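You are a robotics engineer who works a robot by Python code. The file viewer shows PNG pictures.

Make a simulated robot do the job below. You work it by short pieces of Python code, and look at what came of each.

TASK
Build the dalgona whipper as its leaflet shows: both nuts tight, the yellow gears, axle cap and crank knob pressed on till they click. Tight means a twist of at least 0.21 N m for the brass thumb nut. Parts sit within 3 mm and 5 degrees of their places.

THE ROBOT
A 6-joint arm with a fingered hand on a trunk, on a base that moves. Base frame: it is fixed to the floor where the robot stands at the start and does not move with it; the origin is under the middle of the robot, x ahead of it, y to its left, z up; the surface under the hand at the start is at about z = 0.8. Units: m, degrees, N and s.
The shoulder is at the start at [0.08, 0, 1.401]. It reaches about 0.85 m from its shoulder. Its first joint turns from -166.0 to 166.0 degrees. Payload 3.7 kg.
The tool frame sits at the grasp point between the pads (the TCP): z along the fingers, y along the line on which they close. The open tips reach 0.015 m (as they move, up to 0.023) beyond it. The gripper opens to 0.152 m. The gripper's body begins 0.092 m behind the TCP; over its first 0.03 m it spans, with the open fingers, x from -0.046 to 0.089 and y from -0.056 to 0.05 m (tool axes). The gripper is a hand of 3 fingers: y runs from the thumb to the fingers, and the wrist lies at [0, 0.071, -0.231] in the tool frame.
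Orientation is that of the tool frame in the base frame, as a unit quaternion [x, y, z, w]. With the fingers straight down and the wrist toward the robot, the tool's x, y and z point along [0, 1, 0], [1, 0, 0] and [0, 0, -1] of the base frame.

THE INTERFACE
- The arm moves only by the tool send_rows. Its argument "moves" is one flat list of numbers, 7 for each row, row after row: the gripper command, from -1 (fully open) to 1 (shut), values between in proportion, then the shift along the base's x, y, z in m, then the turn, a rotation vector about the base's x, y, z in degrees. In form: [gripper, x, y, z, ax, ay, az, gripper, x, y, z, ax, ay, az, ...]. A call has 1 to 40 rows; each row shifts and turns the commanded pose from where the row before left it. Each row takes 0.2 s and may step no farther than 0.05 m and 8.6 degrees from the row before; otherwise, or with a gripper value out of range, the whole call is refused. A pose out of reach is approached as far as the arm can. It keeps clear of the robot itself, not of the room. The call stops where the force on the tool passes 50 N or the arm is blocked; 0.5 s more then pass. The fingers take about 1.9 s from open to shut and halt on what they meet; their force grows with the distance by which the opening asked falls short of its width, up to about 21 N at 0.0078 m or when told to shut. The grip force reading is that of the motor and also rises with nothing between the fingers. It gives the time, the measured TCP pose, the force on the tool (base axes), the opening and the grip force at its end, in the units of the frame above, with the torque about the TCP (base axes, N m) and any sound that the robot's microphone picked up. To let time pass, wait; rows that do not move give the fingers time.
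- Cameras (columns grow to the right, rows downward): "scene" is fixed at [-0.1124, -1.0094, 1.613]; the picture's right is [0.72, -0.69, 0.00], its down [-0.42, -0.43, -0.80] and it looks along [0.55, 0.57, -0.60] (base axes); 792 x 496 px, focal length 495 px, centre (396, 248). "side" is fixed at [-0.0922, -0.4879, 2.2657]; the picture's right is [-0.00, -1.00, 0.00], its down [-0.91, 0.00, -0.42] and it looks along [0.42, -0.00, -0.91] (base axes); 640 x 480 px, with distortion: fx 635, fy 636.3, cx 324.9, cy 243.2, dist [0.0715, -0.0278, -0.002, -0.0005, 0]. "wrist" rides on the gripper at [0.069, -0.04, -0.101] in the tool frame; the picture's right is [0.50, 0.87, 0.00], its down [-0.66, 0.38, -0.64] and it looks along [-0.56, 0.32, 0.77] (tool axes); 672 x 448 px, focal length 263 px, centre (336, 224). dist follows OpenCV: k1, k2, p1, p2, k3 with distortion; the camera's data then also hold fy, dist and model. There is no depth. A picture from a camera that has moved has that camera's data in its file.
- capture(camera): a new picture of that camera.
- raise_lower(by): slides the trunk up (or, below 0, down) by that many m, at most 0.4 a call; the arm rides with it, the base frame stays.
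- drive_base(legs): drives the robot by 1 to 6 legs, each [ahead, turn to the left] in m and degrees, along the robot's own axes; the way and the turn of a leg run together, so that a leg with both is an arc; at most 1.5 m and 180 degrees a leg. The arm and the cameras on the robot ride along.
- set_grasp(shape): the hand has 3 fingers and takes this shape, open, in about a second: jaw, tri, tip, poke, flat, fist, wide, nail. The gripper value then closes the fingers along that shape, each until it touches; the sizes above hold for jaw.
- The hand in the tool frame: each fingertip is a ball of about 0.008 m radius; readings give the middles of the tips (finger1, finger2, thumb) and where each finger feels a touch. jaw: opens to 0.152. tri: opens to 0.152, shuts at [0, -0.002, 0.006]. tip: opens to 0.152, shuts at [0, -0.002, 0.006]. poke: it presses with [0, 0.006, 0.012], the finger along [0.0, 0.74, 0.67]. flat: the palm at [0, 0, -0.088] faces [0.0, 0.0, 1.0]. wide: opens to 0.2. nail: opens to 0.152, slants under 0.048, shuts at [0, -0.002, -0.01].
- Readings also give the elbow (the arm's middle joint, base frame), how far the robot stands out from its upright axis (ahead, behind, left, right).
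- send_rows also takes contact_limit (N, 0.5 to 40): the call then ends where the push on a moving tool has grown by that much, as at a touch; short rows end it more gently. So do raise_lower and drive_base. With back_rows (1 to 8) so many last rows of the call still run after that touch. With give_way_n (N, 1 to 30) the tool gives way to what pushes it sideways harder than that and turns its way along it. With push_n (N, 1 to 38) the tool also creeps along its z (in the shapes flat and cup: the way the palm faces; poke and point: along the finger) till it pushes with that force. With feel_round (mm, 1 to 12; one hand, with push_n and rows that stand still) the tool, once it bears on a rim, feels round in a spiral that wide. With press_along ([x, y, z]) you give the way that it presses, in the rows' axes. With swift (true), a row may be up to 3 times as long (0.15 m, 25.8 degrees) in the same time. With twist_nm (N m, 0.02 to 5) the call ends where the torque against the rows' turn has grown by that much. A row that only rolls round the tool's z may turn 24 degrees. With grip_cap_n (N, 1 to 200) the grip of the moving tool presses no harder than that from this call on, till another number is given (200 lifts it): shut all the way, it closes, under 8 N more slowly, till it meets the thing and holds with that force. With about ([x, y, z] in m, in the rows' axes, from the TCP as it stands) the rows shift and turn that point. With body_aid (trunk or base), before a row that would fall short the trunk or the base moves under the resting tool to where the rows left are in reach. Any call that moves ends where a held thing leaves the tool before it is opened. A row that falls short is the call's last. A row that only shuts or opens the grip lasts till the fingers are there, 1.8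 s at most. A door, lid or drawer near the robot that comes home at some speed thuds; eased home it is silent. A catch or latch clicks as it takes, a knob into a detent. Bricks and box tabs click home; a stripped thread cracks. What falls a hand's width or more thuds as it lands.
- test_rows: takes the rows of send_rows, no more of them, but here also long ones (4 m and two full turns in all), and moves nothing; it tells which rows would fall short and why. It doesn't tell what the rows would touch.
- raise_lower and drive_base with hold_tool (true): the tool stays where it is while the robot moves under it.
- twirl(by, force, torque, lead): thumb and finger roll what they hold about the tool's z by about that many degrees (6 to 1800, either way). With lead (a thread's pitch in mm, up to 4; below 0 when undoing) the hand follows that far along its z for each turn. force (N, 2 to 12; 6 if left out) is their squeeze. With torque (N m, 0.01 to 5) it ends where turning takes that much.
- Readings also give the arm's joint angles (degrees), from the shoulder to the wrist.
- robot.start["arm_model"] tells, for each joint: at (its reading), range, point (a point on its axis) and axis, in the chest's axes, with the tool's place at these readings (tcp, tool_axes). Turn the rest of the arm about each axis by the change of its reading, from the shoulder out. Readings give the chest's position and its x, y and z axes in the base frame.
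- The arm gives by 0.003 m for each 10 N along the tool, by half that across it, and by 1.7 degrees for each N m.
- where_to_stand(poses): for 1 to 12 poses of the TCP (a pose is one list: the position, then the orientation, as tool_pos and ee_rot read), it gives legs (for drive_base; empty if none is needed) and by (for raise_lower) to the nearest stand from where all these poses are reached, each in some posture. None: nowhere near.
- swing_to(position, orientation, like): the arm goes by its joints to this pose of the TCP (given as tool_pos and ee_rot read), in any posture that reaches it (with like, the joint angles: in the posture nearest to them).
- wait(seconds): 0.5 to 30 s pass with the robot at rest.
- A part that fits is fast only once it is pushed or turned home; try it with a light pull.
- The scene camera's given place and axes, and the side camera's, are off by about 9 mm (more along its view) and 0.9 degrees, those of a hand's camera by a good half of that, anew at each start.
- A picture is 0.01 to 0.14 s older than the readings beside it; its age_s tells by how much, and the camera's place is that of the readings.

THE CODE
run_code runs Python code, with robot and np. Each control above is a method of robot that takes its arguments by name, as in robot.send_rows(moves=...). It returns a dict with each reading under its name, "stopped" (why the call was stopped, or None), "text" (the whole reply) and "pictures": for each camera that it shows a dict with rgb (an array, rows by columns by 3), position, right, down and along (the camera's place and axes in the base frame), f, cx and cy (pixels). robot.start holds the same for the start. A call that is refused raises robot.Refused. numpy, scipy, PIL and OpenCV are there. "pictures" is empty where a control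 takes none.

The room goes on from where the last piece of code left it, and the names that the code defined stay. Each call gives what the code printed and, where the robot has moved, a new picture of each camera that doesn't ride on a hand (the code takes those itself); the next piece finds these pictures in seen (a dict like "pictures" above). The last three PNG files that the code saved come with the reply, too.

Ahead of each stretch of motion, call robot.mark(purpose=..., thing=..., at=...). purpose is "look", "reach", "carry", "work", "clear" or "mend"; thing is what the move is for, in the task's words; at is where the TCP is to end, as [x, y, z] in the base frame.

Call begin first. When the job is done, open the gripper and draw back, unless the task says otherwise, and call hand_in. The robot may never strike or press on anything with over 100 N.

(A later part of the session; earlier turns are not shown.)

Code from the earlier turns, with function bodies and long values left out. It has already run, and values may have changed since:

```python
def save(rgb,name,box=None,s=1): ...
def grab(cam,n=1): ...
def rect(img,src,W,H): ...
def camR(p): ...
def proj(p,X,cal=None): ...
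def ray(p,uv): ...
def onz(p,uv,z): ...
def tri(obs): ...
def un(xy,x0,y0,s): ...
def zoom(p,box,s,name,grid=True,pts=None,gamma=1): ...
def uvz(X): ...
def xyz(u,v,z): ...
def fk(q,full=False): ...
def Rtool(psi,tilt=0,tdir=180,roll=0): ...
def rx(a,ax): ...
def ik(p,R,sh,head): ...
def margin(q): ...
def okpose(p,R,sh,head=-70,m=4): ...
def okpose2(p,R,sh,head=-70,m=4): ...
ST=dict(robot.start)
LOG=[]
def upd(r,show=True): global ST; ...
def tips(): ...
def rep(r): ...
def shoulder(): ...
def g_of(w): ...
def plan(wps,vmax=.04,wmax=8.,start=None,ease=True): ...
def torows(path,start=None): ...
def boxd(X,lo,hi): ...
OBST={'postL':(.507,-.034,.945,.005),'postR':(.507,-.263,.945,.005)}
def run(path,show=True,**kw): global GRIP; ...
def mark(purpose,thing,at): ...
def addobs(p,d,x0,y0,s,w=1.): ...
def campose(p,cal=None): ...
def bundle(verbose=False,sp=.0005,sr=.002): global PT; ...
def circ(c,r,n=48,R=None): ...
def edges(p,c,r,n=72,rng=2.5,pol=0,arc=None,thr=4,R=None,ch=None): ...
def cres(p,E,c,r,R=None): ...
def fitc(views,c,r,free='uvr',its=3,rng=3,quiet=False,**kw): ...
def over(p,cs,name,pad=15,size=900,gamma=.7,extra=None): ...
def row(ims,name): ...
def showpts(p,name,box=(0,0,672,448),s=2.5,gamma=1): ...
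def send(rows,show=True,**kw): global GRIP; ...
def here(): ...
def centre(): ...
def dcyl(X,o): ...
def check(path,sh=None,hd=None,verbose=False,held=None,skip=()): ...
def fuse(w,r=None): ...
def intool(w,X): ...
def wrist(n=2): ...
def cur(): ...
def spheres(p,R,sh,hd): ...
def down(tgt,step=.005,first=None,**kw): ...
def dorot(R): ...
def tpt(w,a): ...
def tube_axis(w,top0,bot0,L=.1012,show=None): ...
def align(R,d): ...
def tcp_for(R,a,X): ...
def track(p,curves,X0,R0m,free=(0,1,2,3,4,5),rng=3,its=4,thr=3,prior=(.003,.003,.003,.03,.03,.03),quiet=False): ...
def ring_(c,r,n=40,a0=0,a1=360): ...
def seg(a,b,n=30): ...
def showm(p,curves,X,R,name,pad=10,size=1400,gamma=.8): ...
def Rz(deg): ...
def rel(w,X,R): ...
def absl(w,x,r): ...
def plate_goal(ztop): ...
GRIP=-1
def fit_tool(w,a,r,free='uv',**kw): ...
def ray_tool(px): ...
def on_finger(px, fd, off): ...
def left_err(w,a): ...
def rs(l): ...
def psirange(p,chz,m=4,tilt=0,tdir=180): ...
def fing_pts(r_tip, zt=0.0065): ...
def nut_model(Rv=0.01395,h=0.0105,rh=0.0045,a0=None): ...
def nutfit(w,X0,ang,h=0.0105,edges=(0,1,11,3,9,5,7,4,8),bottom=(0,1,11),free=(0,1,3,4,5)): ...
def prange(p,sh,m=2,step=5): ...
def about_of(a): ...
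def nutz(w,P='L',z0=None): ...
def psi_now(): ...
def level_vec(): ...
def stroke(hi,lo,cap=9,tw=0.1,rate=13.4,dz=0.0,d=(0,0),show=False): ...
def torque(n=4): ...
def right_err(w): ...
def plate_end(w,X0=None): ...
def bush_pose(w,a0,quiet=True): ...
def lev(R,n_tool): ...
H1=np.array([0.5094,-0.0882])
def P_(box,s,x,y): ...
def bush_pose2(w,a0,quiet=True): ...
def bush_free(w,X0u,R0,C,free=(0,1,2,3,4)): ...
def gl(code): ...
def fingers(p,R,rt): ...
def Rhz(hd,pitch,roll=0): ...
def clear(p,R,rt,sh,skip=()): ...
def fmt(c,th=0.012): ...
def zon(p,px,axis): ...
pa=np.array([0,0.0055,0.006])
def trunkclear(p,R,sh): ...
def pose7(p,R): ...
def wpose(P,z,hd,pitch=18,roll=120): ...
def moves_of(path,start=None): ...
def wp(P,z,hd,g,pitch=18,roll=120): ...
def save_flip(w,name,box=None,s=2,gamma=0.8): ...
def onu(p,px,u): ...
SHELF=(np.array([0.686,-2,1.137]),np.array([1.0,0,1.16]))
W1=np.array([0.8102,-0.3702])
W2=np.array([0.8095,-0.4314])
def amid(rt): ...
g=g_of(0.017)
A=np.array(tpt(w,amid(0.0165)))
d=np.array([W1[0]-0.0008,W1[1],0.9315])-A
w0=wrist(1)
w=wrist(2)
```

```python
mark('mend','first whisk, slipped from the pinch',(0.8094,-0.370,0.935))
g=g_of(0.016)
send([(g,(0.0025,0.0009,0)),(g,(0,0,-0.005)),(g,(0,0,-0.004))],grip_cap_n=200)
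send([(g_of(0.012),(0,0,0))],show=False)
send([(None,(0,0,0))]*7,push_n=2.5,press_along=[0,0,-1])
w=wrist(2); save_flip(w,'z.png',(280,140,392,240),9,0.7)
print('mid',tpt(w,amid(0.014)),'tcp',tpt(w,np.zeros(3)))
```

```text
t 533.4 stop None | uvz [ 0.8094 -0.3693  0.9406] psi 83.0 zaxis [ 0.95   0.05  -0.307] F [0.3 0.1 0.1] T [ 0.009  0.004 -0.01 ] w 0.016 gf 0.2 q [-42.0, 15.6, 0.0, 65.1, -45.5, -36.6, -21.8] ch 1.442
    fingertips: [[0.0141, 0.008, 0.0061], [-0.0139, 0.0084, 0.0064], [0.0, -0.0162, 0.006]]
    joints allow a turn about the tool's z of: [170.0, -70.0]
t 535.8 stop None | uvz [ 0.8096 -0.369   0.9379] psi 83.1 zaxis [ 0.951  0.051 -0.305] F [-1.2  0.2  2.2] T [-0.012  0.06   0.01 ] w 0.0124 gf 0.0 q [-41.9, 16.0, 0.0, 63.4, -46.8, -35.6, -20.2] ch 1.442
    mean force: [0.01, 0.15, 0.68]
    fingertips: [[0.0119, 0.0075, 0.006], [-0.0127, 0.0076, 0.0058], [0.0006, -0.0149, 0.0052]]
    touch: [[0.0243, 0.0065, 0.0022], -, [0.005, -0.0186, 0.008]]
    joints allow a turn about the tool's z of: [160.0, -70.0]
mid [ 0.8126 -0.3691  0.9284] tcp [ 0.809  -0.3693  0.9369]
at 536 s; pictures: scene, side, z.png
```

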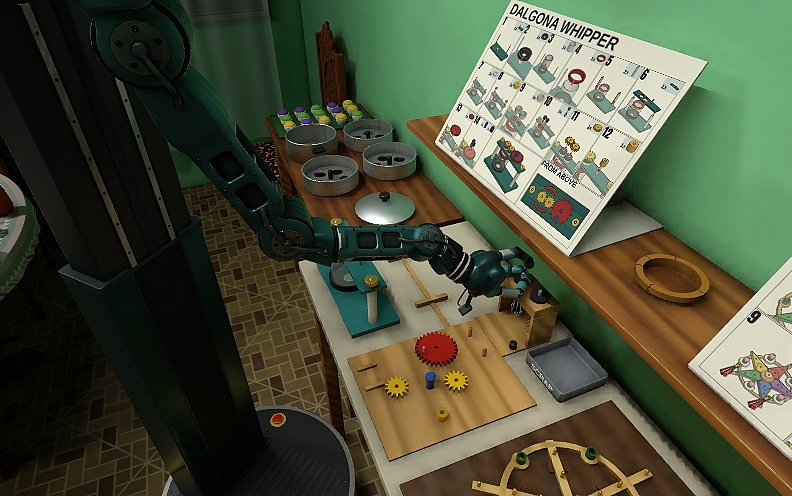

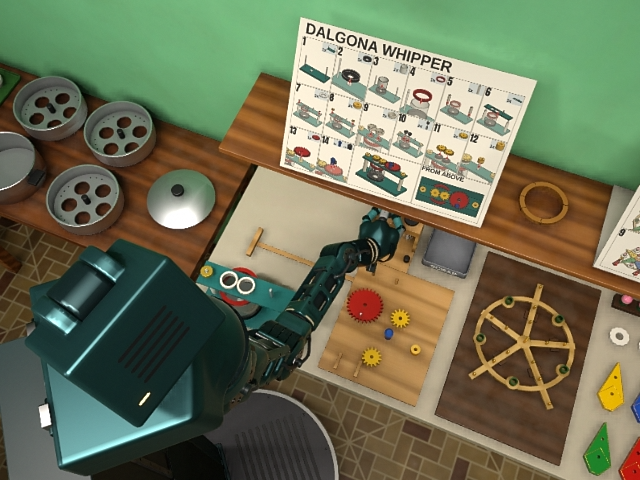

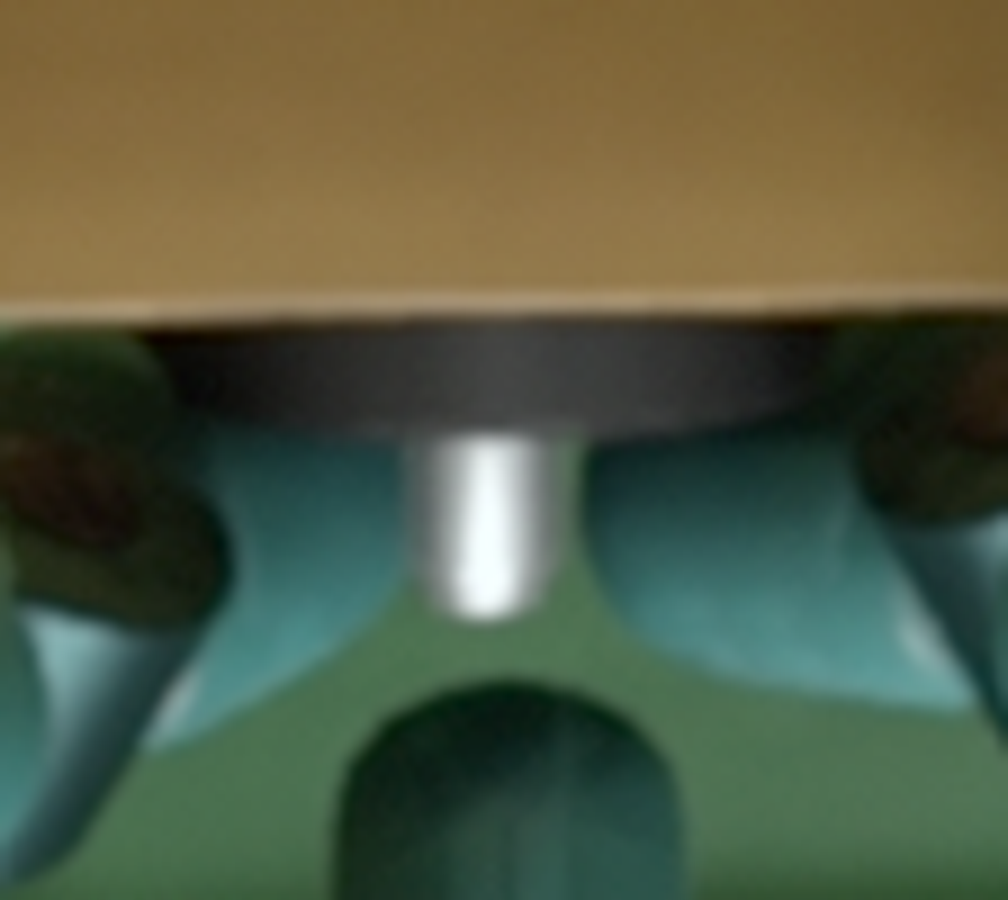

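```python
import inspect
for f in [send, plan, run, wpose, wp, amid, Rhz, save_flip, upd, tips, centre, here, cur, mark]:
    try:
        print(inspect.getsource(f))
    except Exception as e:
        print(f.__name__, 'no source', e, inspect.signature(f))
w=wrist('wnow')
print(here(), tips())
```

```text
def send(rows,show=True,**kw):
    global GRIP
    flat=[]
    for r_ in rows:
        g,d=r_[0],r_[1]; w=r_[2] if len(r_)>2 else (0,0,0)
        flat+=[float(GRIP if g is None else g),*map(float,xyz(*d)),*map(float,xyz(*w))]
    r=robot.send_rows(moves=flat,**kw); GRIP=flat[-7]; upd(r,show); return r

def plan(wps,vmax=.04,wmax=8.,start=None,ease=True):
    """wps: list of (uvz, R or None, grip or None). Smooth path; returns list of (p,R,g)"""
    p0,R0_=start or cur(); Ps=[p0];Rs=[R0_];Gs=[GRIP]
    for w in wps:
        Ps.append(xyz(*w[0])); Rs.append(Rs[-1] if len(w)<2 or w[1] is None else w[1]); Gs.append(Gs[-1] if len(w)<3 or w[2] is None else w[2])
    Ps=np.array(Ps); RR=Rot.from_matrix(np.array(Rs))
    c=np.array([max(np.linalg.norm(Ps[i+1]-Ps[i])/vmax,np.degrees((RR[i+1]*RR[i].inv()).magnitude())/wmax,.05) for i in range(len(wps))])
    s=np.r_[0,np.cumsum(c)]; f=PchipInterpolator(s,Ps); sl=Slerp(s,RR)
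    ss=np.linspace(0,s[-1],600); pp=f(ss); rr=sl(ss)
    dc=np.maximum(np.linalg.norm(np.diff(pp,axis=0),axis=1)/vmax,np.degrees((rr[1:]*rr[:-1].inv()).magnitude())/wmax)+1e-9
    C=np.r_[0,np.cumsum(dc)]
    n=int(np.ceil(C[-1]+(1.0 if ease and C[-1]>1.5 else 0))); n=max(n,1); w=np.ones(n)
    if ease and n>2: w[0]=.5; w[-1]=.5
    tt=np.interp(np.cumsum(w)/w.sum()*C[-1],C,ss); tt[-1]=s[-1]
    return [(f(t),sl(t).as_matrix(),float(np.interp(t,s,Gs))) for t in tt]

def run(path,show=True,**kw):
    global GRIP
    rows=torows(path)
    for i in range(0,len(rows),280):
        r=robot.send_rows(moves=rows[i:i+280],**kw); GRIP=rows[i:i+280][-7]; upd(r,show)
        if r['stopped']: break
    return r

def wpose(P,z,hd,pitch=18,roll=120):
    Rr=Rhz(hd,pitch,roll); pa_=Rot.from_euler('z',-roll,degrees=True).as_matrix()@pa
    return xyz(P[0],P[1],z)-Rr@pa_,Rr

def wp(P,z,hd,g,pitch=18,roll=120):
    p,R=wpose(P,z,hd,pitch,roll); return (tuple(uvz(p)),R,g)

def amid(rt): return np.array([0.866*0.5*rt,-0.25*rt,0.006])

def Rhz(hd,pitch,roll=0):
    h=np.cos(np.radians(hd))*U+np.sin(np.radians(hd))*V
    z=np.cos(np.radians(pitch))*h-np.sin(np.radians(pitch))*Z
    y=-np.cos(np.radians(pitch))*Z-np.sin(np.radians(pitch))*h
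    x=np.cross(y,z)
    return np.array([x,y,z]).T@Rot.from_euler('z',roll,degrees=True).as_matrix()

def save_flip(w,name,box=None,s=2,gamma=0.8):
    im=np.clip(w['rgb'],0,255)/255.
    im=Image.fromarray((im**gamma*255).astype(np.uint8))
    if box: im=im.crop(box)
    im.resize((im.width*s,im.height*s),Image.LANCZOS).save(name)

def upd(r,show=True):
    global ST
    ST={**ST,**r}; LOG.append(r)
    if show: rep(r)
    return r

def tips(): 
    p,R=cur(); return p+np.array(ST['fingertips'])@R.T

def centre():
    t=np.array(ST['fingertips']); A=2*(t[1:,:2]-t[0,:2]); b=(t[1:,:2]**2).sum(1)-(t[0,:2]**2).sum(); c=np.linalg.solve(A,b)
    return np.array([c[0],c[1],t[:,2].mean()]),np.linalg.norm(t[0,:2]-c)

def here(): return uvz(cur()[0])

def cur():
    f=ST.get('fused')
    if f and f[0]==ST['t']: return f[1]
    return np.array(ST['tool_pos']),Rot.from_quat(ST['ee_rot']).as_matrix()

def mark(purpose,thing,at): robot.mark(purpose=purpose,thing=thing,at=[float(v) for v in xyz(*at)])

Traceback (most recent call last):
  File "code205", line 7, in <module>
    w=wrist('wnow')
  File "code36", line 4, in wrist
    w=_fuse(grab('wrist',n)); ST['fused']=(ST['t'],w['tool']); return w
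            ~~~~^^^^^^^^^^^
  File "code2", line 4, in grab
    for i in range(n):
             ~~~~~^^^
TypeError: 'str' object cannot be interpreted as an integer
at 536 s; pictures: none, as the robot has not moved
```

```python
w=wrist(4)
print(here(), [uvz(t) for t in tips()], pa, GRIP)
save_flip(w,'a.png',(150,120,520,400),3)
print(ST['text'])
```

```text
[ 0.809  -0.3693  0.9369] [array([ 0.812 , -0.3567,  0.9288]), array([ 0.819 , -0.3685,  0.9492]), array([ 0.8122, -0.3818,  0.9277])] [0.     0.0055 0.006 ] 0.8421052631578947
t: 535.8
tool_pos: [0.6291, -0.6292, 0.9379]
ee_rot: [0.324, 0.74, 0.064, 0.586]
contact_force: [-1.1, 0.6, 2.2]
mean force: [0.01, 0.15, 0.68]
ft_torque: [0.01, 0.06, 0.01]
grip_width: 0.0124
grip_force: 0.0
shape: tip
fingertips: [[0.0119, 0.0075, 0.006], [-0.0127, 0.0076, 0.0058], [0.0006, -0.0149, 0.0052]]
touch: [[0.0243, 0.0065, 0.0022], -, [0.005, -0.0186, 0.008]]
joint angles: [-41.9, 16.0, 0.0, 63.4, -46.8, -35.6, -20.2]
elbow: [0.2282, -0.3887, 1.1231]
joints allow a turn about the tool's z of: [160.0, -70.0]
trunk travel left (down, up): [-0.803, 0.037]
robot x, y, heading: [0.0888, -0.2521, -70.9]
stands out: [0.561, 0.268, 0.406, 0.304]
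chest position: [0.0886, -0.2519, 1.4421]
chest axes: [[0.3342, -0.9425, 0.0004], [0.9425, 0.3342, 0.0002], [-0.0004, 0.0003, 1.0]]
at 536 s; pictures: a.png
```

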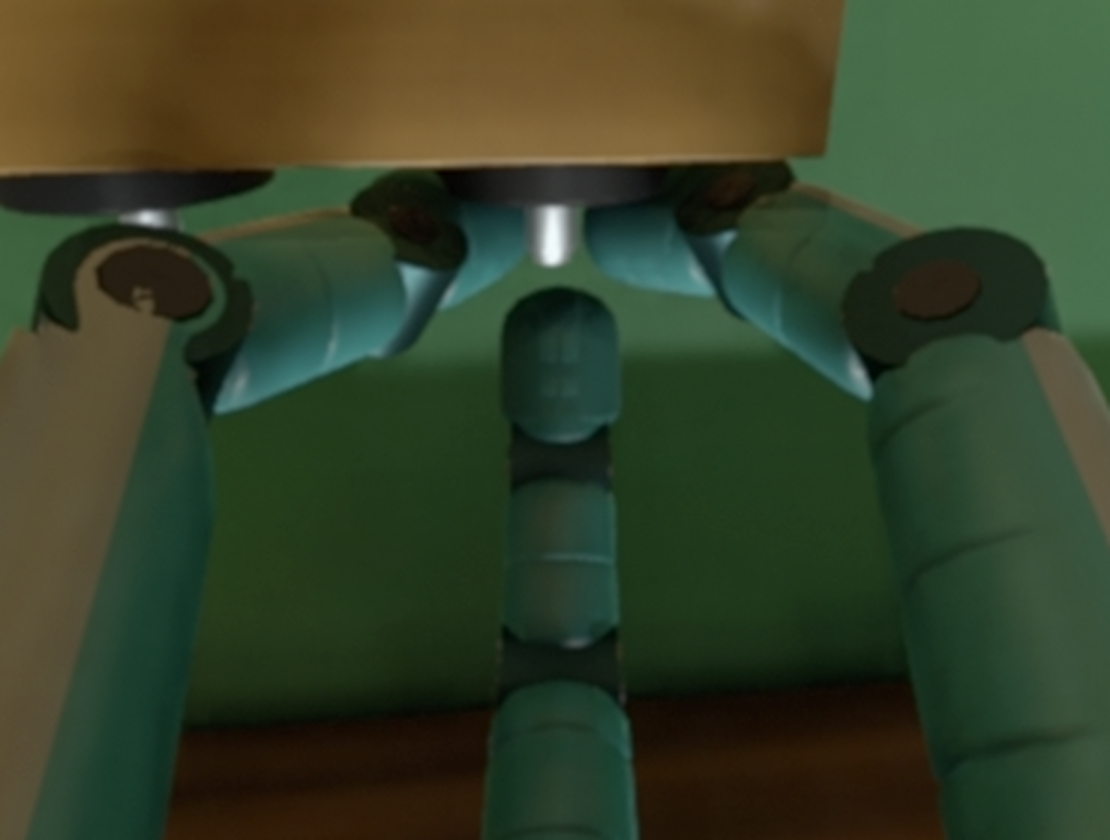

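```python
mark('reach','whisk',(0.8093,-0.370,0.936))
r=send([(None,(0.0003,-0.0008,-0.0005)),(1,(0,0,-0.001)),(1,(0,0,0)),(1,(0,0,0)),(1,(0,0,0))])
w=wrist(4)
print(here(), [uvz(t) for t in tips()])
print(uvz(np.array(r['mean force'])) if 'mean force' in r else r.keys())
save_flip(w,'a.png',(230,130,440,290),5)
```

```text
t 537.3 stop None | uvz [ 0.8127 -0.3704  0.9373] psi 83.2 zaxis [ 0.952  0.051 -0.303] F [4.1 1.5 4.1] T [ 0.039 -0.018 -0.01 ] w 0.0046 gf 20.6 q [-41.8, 16.4, 0.0, 62.7, -47.3, -35.1, -19.5] ch 1.442
    mean force: [1.74, 0.03, 4.55]
    fingertips: [[0.0061, 0.0027, 0.005], [-0.0021, 0.0009, 0.0031], [0.0, -0.0073, 0.0039]]
    touch: [-, -, [0.0018, -0.0047, 0.0018]]
    joints allow a turn about the tool's z of: [160.0, -70.0]
[ 0.8126 -0.3704  0.9366] [array([ 0.8159, -0.3648,  0.9313]), array([ 0.8162, -0.3705,  0.9378]), array([ 0.8156, -0.3766,  0.9319])]
[1.6193 0.6375 4.55  ]
at 537 s; pictures: scene, side, a.png
```

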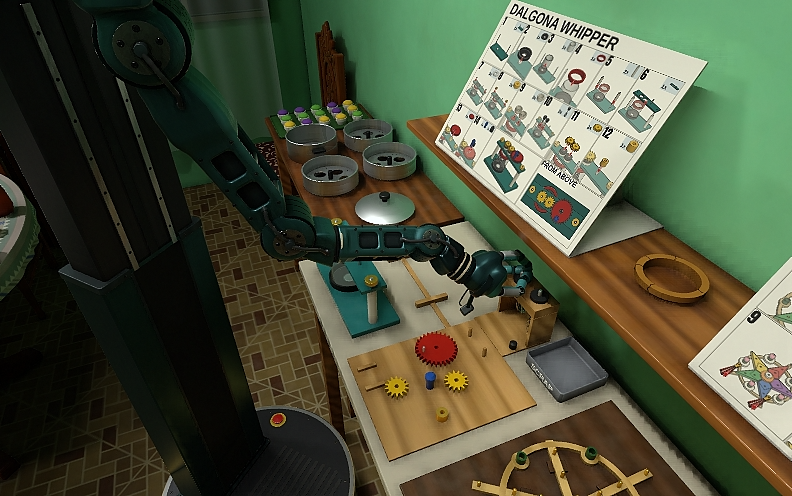

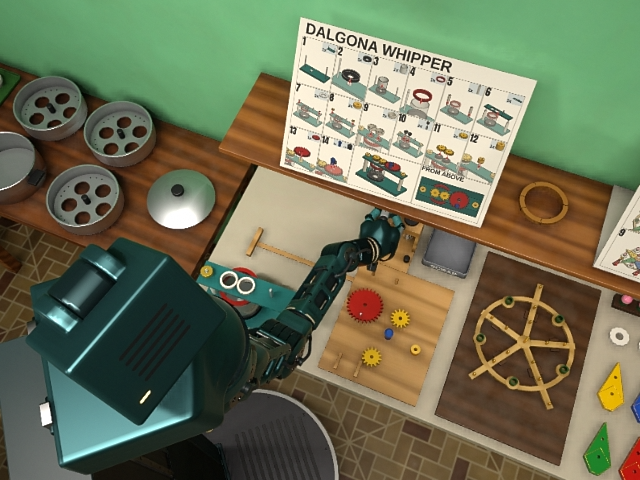

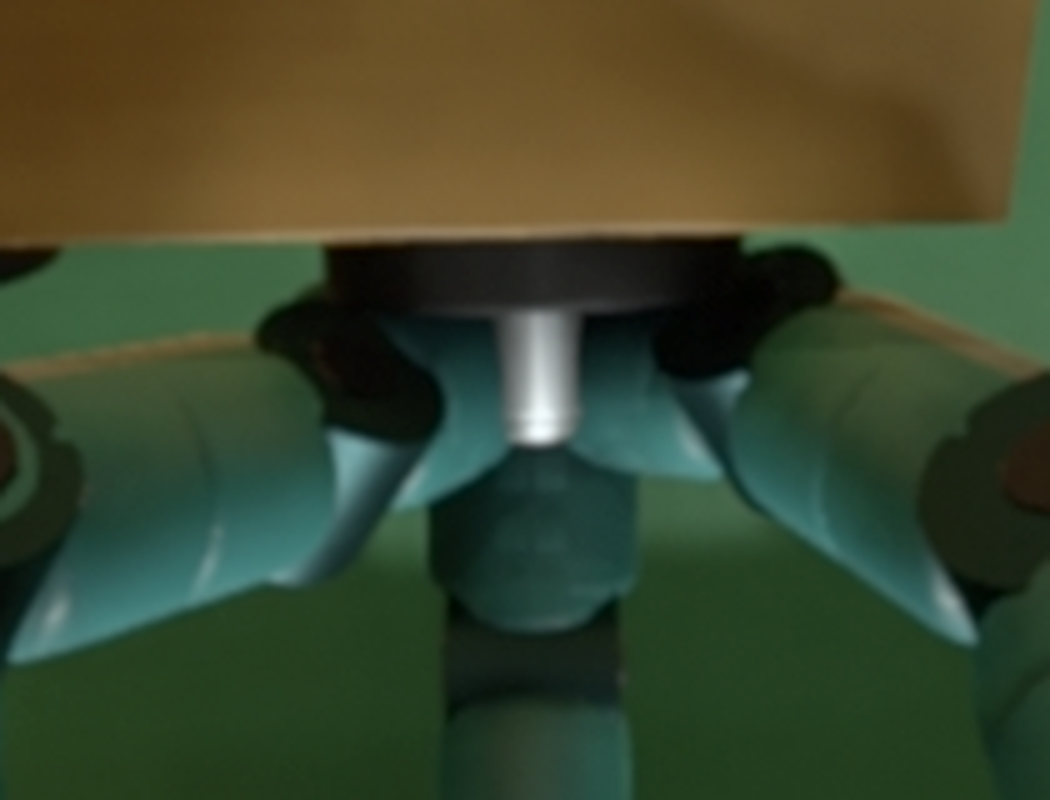

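```python
for i,r_ in enumerate(LOG):
    if r_.get('grip_width',1)<0.02 and r_.get('t',0)>0:
        print(i,r_['t'],r_.get('shape'),r_['grip_width'],r_['grip_force'],r_.get('fingertips'),r_.get('touch'),uvz(np.array(r_['tool_pos'])),uvz(np.array(r_['contact_force'])).round(1))
w_in=w
print(uvz(np.array(w['position'])))
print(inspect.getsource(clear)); print(SHELF, OBST)
```

```text
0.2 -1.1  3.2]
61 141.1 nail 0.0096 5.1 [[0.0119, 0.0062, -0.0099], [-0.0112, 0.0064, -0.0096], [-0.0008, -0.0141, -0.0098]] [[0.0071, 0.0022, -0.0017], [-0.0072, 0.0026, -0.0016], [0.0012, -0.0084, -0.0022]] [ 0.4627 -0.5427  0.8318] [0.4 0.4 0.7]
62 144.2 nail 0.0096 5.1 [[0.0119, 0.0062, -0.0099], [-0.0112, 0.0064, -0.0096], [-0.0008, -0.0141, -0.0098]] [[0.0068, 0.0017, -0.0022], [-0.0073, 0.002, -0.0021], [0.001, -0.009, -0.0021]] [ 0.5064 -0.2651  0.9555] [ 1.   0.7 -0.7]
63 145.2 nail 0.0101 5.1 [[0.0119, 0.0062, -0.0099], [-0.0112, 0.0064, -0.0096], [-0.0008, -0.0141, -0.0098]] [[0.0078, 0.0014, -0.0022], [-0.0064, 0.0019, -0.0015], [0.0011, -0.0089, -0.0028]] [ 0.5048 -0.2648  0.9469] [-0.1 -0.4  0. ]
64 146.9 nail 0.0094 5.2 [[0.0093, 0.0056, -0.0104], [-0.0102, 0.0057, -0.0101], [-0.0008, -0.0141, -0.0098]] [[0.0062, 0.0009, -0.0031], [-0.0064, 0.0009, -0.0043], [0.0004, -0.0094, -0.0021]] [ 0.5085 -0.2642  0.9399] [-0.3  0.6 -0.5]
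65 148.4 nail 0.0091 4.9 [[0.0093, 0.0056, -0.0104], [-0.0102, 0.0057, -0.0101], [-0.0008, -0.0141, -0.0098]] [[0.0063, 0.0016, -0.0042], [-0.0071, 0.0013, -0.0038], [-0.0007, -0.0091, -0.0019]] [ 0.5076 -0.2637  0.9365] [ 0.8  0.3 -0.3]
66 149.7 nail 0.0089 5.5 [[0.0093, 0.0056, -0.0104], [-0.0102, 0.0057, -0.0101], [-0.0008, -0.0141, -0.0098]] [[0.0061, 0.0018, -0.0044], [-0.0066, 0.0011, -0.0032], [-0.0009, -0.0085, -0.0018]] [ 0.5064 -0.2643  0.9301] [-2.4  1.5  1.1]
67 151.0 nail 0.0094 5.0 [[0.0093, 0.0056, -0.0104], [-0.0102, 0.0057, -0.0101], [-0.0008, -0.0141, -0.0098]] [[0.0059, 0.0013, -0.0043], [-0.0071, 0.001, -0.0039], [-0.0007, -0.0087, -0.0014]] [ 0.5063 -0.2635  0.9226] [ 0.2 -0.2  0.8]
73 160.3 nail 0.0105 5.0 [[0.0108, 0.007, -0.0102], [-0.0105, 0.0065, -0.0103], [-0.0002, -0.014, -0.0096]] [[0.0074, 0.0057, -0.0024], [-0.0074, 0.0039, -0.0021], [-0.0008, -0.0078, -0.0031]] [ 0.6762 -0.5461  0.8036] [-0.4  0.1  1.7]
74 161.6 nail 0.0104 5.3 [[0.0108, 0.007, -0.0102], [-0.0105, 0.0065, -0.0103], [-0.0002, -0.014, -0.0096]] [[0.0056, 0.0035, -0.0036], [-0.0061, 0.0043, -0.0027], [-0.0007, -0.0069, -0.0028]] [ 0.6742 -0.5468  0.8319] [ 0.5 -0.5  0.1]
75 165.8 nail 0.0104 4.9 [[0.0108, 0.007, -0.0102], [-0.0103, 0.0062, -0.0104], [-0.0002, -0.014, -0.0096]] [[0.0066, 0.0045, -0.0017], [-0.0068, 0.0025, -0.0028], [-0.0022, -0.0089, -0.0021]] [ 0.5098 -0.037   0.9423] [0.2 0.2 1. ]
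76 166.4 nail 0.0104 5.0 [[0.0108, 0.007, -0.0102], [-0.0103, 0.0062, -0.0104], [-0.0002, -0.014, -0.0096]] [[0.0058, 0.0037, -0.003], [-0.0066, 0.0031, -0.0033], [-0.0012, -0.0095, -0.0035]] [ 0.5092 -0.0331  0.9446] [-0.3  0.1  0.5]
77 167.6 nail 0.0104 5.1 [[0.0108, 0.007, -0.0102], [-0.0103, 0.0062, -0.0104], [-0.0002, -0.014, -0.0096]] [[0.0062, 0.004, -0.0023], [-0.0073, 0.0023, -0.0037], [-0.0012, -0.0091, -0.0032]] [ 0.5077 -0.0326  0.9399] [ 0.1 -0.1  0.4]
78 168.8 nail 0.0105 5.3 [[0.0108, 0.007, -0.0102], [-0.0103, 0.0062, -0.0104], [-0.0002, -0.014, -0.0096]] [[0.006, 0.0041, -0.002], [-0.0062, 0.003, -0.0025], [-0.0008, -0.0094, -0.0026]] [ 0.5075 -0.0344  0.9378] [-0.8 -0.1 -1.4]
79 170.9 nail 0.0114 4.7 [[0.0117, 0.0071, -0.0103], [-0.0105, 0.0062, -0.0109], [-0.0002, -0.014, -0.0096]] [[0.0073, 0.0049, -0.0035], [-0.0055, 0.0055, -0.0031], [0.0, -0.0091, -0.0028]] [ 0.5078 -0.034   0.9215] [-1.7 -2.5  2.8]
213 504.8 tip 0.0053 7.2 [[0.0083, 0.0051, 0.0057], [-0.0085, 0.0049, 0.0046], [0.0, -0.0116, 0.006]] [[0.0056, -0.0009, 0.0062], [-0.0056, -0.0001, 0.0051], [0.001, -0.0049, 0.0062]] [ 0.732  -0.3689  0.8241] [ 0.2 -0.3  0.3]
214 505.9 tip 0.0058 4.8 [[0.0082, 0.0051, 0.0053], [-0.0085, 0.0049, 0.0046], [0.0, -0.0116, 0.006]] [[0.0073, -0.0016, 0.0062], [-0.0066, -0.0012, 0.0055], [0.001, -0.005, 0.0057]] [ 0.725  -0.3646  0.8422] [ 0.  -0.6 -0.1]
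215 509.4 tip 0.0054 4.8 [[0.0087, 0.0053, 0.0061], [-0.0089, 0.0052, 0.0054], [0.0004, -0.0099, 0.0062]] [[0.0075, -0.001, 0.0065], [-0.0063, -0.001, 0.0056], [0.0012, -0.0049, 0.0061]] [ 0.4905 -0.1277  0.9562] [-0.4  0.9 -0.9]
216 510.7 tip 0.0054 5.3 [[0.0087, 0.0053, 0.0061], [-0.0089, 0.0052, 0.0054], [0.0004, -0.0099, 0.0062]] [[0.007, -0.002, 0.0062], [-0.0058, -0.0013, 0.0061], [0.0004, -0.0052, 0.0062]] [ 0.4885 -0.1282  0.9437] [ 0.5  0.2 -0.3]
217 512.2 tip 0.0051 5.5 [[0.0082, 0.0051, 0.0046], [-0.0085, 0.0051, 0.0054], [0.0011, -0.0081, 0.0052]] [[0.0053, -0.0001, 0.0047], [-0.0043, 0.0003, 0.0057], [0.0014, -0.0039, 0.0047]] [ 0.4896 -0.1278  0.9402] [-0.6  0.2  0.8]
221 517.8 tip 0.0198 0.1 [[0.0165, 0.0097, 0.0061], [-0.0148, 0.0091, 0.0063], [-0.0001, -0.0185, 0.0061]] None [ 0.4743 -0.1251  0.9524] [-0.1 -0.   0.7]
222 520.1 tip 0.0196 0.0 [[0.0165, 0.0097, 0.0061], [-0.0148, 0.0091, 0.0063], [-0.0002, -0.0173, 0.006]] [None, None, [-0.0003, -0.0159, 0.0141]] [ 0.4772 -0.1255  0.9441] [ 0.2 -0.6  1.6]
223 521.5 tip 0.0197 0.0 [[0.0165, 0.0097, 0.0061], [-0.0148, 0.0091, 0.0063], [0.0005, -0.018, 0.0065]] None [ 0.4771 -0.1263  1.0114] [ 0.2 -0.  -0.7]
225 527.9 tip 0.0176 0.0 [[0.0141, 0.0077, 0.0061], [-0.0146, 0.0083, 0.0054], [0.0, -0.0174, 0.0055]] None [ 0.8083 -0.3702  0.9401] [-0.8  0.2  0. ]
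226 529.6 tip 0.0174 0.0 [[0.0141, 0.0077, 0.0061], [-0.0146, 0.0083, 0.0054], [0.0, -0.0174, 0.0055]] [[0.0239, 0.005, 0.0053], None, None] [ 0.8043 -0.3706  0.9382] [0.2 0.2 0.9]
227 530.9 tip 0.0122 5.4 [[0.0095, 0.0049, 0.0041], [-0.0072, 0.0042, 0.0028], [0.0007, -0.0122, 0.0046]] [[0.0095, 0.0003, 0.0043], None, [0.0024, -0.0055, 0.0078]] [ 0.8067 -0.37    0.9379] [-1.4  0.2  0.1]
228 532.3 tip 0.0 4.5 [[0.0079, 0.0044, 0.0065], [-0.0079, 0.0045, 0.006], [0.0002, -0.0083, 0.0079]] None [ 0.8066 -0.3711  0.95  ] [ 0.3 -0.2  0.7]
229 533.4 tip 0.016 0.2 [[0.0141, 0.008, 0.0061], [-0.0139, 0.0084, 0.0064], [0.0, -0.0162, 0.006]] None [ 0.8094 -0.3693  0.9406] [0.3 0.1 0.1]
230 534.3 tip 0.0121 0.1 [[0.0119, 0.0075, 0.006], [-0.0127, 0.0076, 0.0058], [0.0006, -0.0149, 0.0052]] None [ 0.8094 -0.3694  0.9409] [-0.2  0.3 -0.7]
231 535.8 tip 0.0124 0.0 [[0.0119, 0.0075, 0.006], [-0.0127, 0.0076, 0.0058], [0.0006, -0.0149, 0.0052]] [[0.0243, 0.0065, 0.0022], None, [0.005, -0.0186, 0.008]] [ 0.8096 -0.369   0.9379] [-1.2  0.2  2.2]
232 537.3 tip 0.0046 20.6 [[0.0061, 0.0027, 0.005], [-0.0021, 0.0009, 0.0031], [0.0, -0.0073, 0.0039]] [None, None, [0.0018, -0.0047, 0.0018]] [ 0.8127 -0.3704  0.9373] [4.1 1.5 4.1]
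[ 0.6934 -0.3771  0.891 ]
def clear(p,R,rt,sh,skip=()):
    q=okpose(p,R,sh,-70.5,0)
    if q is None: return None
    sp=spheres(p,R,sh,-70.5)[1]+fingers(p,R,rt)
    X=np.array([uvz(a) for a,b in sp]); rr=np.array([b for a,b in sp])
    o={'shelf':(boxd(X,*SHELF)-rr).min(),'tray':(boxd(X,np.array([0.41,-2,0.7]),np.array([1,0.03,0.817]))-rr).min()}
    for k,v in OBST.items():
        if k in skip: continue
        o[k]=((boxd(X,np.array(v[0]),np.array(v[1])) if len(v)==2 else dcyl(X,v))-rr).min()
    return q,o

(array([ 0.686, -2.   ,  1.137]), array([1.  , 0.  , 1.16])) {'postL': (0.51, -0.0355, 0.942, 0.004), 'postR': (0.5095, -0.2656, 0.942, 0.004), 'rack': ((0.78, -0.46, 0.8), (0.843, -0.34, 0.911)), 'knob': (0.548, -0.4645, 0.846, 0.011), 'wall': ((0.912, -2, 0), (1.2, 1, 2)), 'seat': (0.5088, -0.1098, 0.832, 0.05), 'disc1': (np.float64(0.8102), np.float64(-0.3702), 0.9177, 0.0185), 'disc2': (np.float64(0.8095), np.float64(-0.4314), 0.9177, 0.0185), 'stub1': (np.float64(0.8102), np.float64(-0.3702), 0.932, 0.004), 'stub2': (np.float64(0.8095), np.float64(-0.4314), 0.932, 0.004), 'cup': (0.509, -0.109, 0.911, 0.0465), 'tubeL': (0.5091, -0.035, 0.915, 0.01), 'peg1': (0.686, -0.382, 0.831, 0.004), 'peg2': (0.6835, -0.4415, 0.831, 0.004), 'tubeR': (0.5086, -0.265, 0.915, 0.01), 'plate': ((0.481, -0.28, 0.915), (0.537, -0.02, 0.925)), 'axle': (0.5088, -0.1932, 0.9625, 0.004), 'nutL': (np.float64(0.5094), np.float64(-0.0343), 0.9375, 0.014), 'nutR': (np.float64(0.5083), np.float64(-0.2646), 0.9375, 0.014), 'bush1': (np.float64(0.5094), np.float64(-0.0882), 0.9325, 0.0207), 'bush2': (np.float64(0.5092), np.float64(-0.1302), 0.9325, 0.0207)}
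at 537 s; pictures: none, as the robot has not moved
```

```python
def ray_tool(w,px):
    p,R=w['tool']; cam=np.array(w['position']); d=np.array(w['right'])*(px[0]-w['cx'])/w['f']+np.array(w['down'])*(px[1]-w['cy'])/w['f']+np.array(w['along'])
    return (cam-p)@R, d@R
def onfinger(w,px,ang,off):
    c,d=ray_tool(w,px); e=np.array([np.cos(np.radians(ang)),np.sin(np.radians(ang)),0]); n=np.cross([0,0,1],e)
    if n@c<0: n=-n
    t=(off-n@c)/(n@d); X=c+t*d; return np.round([X@e,X[2]],4)
for off in (0.008,0.010):
    print('f1 DIP',onfinger(w_in,(394.3,182.7),30,off),'PIP',onfinger(w_in,(462.3,216.7),30,off))
    print('th DIP',onfinger(w_in,(150+410/3,120+220/3),-90,off),'PIP',onfinger(w_in,(150+155/3,120+283/3),-90,off))
save_flip(w_in,'a.png',None,2)
```

```text
f1 DIP [ 0.0323 -0.0062] PIP [ 0.048  -0.0387]
th DIP [ 0.0277 -0.0106] PIP [ 0.0503 -0.039 ]
f1 DIP [ 0.0325 -0.0093] PIP [ 0.0477 -0.0407]
th DIP [ 0.0281 -0.0136] PIP [ 0.0499 -0.041 ]
at 537 s; pictures: a.png
```

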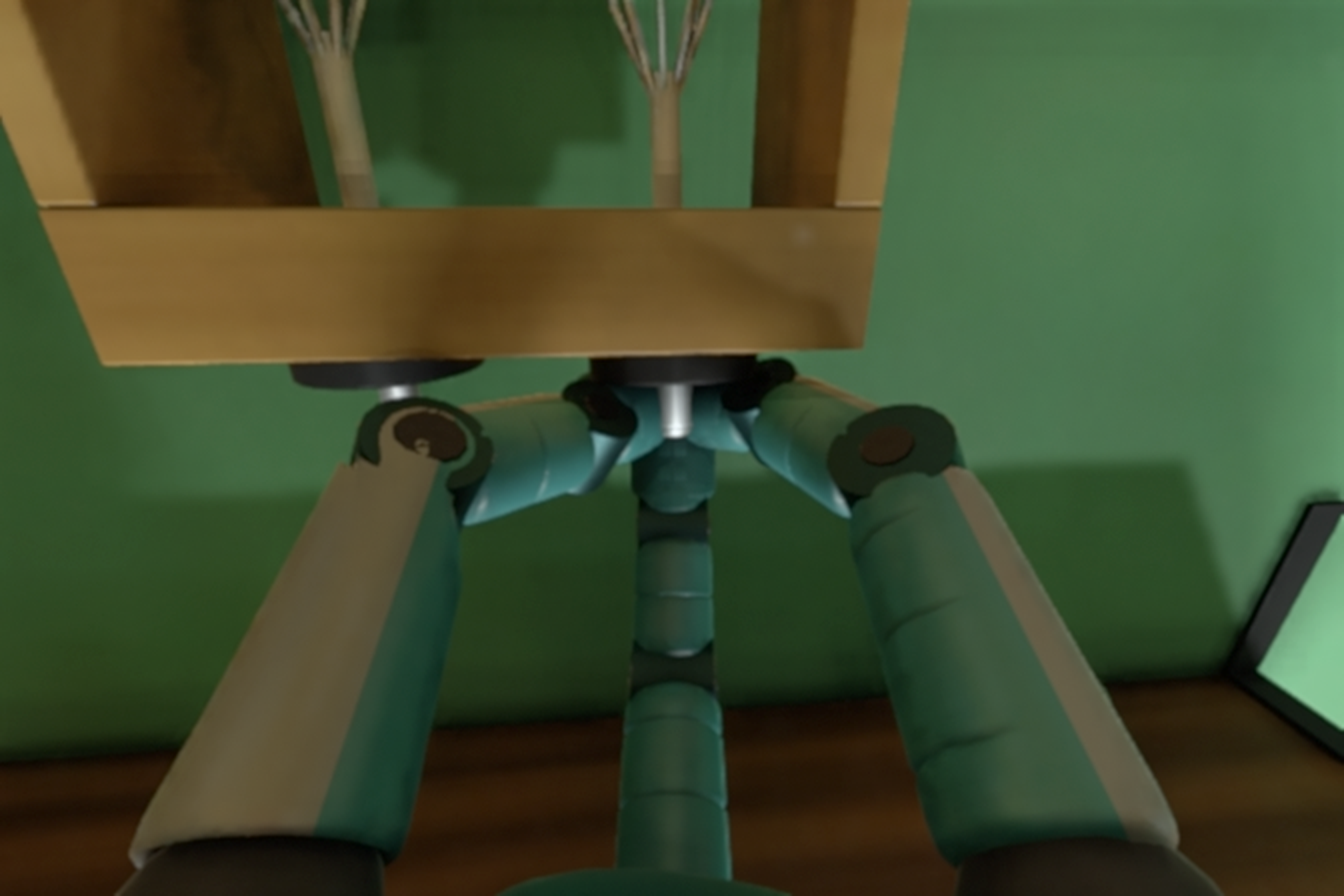

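```python
last=None
for i,r_ in enumerate(LOG):
    if r_.get('grip_force',0)>2 and r_.get('touch') and r_.get('shape') in('tip','tri','jaw'):
        t=np.array(r_['fingertips']); A=2*(t[1:,:2]-t[0,:2]); b=(t[1:,:2]**2).sum(1)-(t[0,:2]**2).sum(); c=np.linalg.solve(A,b); rr=np.linalg.norm(t[0,:2]-c)
        ds=[None if x is None else round(float(np.linalg.norm(np.array(x)-tt)),4) for x,tt in zip(r_['touch'],t)]
        key=(round(rr,3),round(r_['grip_force']))
        if key!=last: print(i,r_['t'],r_['shape'],'w',r_['grip_width'],'gf',r_['grip_force'],'r %.4f'%rr,'z %.4f'%t[:,2].mean(),ds)
        last=key
```

```text
6 29.1 jaw w 0.0912 gf 11.8 r 0.0539 z 0.0061 [0.0057, 0.0051, 0.0058]
7 31.8 jaw w 0.0912 gf 11.2 r 0.0539 z 0.0061 [0.0058, 0.0052, 0.0051]
8 33.5 jaw w 0.0913 gf 11.9 r 0.0539 z 0.0061 [0.0039, 0.0052, 0.0054]
13 43.2 jaw w 0.0817 gf 11.8 r 0.0490 z 0.0060 [0.0045, 0.006, 0.0061]
20 56.6 jaw w 0.0852 gf 11.9 r 0.0509 z 0.0063 [0.0053, 0.0054, 0.0053]
27 70.0 jaw w 0.016 gf 14.0 r 0.0148 z 0.0050 [0.0047, 0.0047, 0.0063]
30 77.3 jaw w 0.0156 gf 9.7 r 0.0154 z 0.0055 [0.0056, 0.0063, 0.0049]
33 81.3 jaw w 0.0163 gf 12.0 r 0.0157 z 0.0056 [0.006, 0.0061, 0.006]
34 82.7 jaw w 0.0163 gf 13.7 r 0.0155 z 0.0049 [0.0062, 0.006, 0.0071]
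35 83.4 jaw w 0.0149 gf 9.7 r 0.0154 z 0.0053 [0.0066, 0.0071, 0.0047]
37 90.7 jaw w 0.0164 gf 13.9 r 0.0152 z 0.0050 [0.0059, 0.007, 0.0067]
41 98.5 jaw w 0.0167 gf 20.6 r 0.0143 z 0.0051 [0.0051, 0.005, 0.0053]
42 102.2 jaw w 0.0173 gf 21.6 r 0.0143 z 0.0051 [0.0058, 0.0036, 0.0054]
43 105.3 jaw w 0.0173 gf 20.8 r 0.0143 z 0.0051 [0.0052, 0.0039, 0.0054]
49 117.8 jaw w 0.0691 gf 20.8 r 0.0384 z 0.0049 [0.0054, 0.0055, 0.0058]
50 119.1 jaw w 0.0691 gf 21.6 r 0.0383 z 0.0041 [0.0055, 0.0062, 0.0045]
51 121.8 jaw w 0.0691 gf 21.0 r 0.0379 z 0.0044 [0.0054, 0.0059, 0.0052]
87 182.4 tip w 0.0213 gf 9.7 r 0.0197 z 0.0067 [0.0053, 0.0062, 0.0041]
88 183.4 tip w 0.0223 gf 10.2 r 0.0188 z 0.0060 [0.0051, 0.0049, 0.005]
92 191.8 tip w 0.0226 gf 9.8 r 0.0184 z 0.0055 [0.0055, 0.0053, 0.0043]
93 194.3 tip w 0.0226 gf 5.9 r 0.0192 z 0.0059 [0.0063, 0.0064, 0.0062]
94 195.9 tip w 0.022 gf 11.9 r 0.0187 z 0.0055 [0.0068, 0.0045, 0.0059]
95 197.7 tip w 0.022 gf 12.2 r 0.0183 z 0.0058 [0.0061, 0.0042, 0.0045]
96 199.6 tip w 0.022 gf 12.0 r 0.0185 z 0.0054 [0.0065, 0.0044, 0.005]
100 265.9 tip w 0.0222 gf 9.6 r 0.0190 z 0.0059 [0.0052, 0.0043, 0.0055]
101 267.6 tip w 0.0215 gf 7.2 r 0.0190 z 0.0059 [0.006, 0.0048, 0.0063]
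102 270.9 tip w 0.0218 gf 6.0 r 0.0193 z 0.0061 [0.0062, 0.0063, 0.0066]
103 272.6 tip w 0.0238 gf 7.6 r 0.0193 z 0.0061 [0.0072, 0.0051, 0.0055]
104 275.7 tip w 0.023 gf 6.7 r 0.0193 z 0.0061 [0.0062, 0.0054, 0.0061]
105 278.1 tip w 0.023 gf 8.9 r 0.0193 z 0.0061 [0.0065, 0.0062, 0.0056]
110 291.6 tip w 0.0237 gf 6.5 r 0.0196 z 0.0058 [0.0064, 0.0065, 0.0055]
111 293.3 tip w 0.0229 gf 8.7 r 0.0196 z 0.0058 [0.0068, 0.0057, 0.0058]
112 296.9 tip w 0.0225 gf 6.4 r 0.0189 z 0.0055 [0.0032, 0.007, 0.0054]
113 298.8 tip w 0.0216 gf 9.8 r 0.0192 z 0.0063 [0.0059, 0.0062, 0.0058]
114 302.0 tip w 0.0227 gf 9.1 r 0.0197 z 0.0062 [0.0063, 0.0064, 0.0066]
115 304.2 tip w 0.0228 gf 8.8 r 0.0194 z 0.0060 [0.0054, 0.0063, 0.0062]
116 307.4 tip w 0.021 gf 6.3 r 0.0194 z 0.0062 [0.007, 0.0059, 0.0066]
117 309.6 tip w 0.0227 gf 6.7 r 0.0194 z 0.0060 [0.0057, 0.0067, 0.0063]
118 312.7 tip w 0.0246 gf 6.6 r 0.0196 z 0.0062 [0.0069, 0.0067, 0.0067]
119 314.5 tip w 0.024 gf 6.5 r 0.0192 z 0.0059 [0.0067, 0.0063, 0.0055]
121 319.4 tip w 0.0242 gf 8.9 r 0.0189 z 0.0059 [0.0049, 0.0057, 0.0065]
124 328.1 tip w 0.0243 gf 6.8 r 0.0202 z 0.0060 [0.0065, 0.0069, 0.0067]
125 329.7 tip w 0.0239 gf 5.8 r 0.0202 z 0.0060 [0.0061, 0.0073, 0.0068]
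126 333.1 tip w 0.0238 gf 9.1 r 0.0195 z 0.0057 [0.0063, 0.007, 0.0056]
128 338.0 tip w 0.0221 gf 6.9 r 0.0195 z 0.0057 [0.0055, 0.0056, 0.0067]
129 339.2 tip w 0.0217 gf 8.9 r 0.0194 z 0.0057 [0.0059, 0.0063, 0.0067]
130 339.8 tip w 0.0218 gf 15.1 r 0.0189 z 0.0055 [0.0054, 0.0059, 0.0054]
131 342.8 tip w 0.0218 gf 21.7 r 0.0184 z 0.0046 [0.006, 0.0053, 0.0047]
133 344.8 tip w 0.0216 gf 21.0 r 0.0181 z 0.0048 [0.0051, 0.0054, 0.0057]
140 355.7 tip w 0.0232 gf 11.0 r 0.0188 z 0.0059 [0.0057, 0.0052, 0.0071]
142 359.3 tip w 0.0232 gf 11.1 r 0.0180 z 0.0054 [0.005, 0.0039, 0.0051]
144 361.3 tip w 0.0233 gf 11.3 r 0.0187 z 0.0055 [0.0056, 0.005, 0.0062]
145 363.1 tip w 0.0233 gf 11.3 r 0.0183 z 0.0058 [0.005, 0.0046, 0.0051]
147 367.6 tip w 0.0238 gf 10.4 r 0.0185 z 0.0053 [0.0054, 0.0042, 0.0055]
148 370.1 tip w 0.0235 gf 11.2 r 0.0180 z 0.0056 [0.0044, 0.0041, 0.0044]
149 374.1 tip w 0.0218 gf 6.5 r 0.0191 z 0.0061 [0.0046, 0.0065, 0.0063]
150 375.6 tip w 0.0225 gf 8.7 r 0.0191 z 0.0061 [0.0048, 0.0065, 0.0061]
151 379.1 tip w 0.0223 gf 6.3 r 0.0194 z 0.0058 [0.0059, 0.0072, 0.0063]
152 380.6 tip w 0.0226 gf 6.4 r 0.0196 z 0.0060 [0.0055, 0.0068, 0.0054]
154 385.1 tip w 0.0224 gf 8.8 r 0.0192 z 0.0059 [0.0067, 0.007, 0.0051]
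155 388.2 tip w 0.0233 gf 6.1 r 0.0198 z 0.0058 [0.0052, 0.0071, 0.0057]
159 397.8 tip w 0.0223 gf 6.8 r 0.0200 z 0.0059 [0.0066, 0.0068, 0.0063]
161 402.5 tip w 0.0237 gf 9.2 r 0.0196 z 0.0054 [0.0058, 0.0069, 0.0061]
163 407.5 tip w 0.0241 gf 6.4 r 0.0200 z 0.0060 [0.0078, 0.0073, 0.007]
164 409.1 tip w 0.023 gf 7.2 r 0.0192 z 0.0057 [0.0056, 0.0061, 0.0072]
165 412.5 tip w 0.0219 gf 9.1 r 0.0182 z 0.0055 [0.0045, 0.0052, 0.0053]
166 413.9 tip w 0.0225 gf 9.2 r 0.0191 z 0.0053 [0.0068, 0.0044, 0.0054]
169 422.2 tip w 0.0217 gf 6.0 r 0.0194 z 0.0057 [0.0061, 0.0062, 0.0061]
171 427.4 tip w 0.022 gf 8.8 r 0.0194 z 0.0057 [0.0058, 0.0057, 0.0063]
172 428.9 tip w 0.0224 gf 9.6 r 0.0195 z 0.0061 [0.0061, 0.0052, 0.0052]
173 432.2 tip w 0.0224 gf 9.3 r 0.0191 z 0.0061 [0.0066, 0.0052, 0.006]
174 433.6 tip w 0.0221 gf 9.7 r 0.0187 z 0.0061 [0.0058, 0.0057, 0.0045]
175 436.9 tip w 0.0208 gf 6.3 r 0.0192 z 0.0063 [0.0062, 0.0059, 0.0049]
176 438.4 tip w 0.0221 gf 9.4 r 0.0192 z 0.0063 [0.0057, 0.0066, 0.0044]
178 443.9 tip w 0.026 gf 6.1 r 0.0194 z 0.0046 [0.0064, 0.0055, 0.0061]
179 447.0 tip w 0.0235 gf 6.9 r 0.0193 z 0.0056 [0.0062, 0.0059, 0.0064]
180 448.6 tip w 0.0235 gf 9.2 r 0.0193 z 0.0055 [0.0066, 0.0054, 0.0055]
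181 451.9 tip w 0.0234 gf 6.3 r 0.0194 z 0.0055 [0.0065, 0.007, 0.0054]
182 453.4 tip w 0.022 gf 9.3 r 0.0188 z 0.0054 [0.0041, 0.0072, 0.006]
183 457.3 tip w 0.0244 gf 5.8 r 0.0203 z 0.0061 [0.0067, 0.0079, 0.008]
184 458.8 tip w 0.0234 gf 5.9 r 0.0194 z 0.0058 [0.0062, 0.0071, 0.0061]
185 462.1 tip w 0.0231 gf 9.2 r 0.0194 z 0.0058 [0.0068, 0.0059, 0.0059]
187 466.5 tip w 0.0239 gf 6.6 r 0.0198 z 0.0060 [0.007, 0.0071, 0.0053]
188 467.9 tip w 0.024 gf 8.6 r 0.0188 z 0.0061 [0.006, 0.005, 0.0055]
189 471.2 tip w 0.0225 gf 6.5 r 0.0194 z 0.0063 [0.0061, 0.0063, 0.0048]
190 472.6 tip w 0.0232 gf 9.5 r 0.0186 z 0.0062 [0.0058, 0.0063, 0.0058]
191 473.4 tip w 0.0233 gf 21.2 r 0.0181 z 0.0054 [0.0054, 0.0053, 0.0054]
195 478.0 tip w 0.023 gf 21.7 r 0.0181 z 0.0055 [0.0056, 0.0051, 0.0054]
196 478.9 tip w 0.023 gf 20.7 r 0.0181 z 0.0055 [0.005, 0.0052, 0.0045]
202 485.8 tip w 0.0373 gf 6.0 r 0.0259 z 0.0058 [0.0064, 0.0058, 0.0066]
206 493.6 tip w 0.0354 gf 6.0 r 0.0225 z 0.0051 [0.0033, 0.0033, 0.0032]
213 504.8 tip w 0.0053 gf 7.2 r 0.0104 z 0.0054 [0.0066, 0.0058, 0.0068]
214 505.9 tip w 0.0058 gf 4.8 r 0.0104 z 0.0053 [0.0068, 0.0065, 0.0067]
217 512.2 tip w 0.0051 gf 5.5 r 0.0093 z 0.0051 [0.006, 0.0064, 0.0042]
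227 530.9 tip w 0.0122 gf 5.4 r 0.0105 z 0.0038 [0.0046, None, 0.0076]
232 537.3 tip w 0.0046 gf 20.6 r 0.0059 z 0.0040 [None, None, 0.0038]
at 537 s; pictures: none, as the robot has not moved
```

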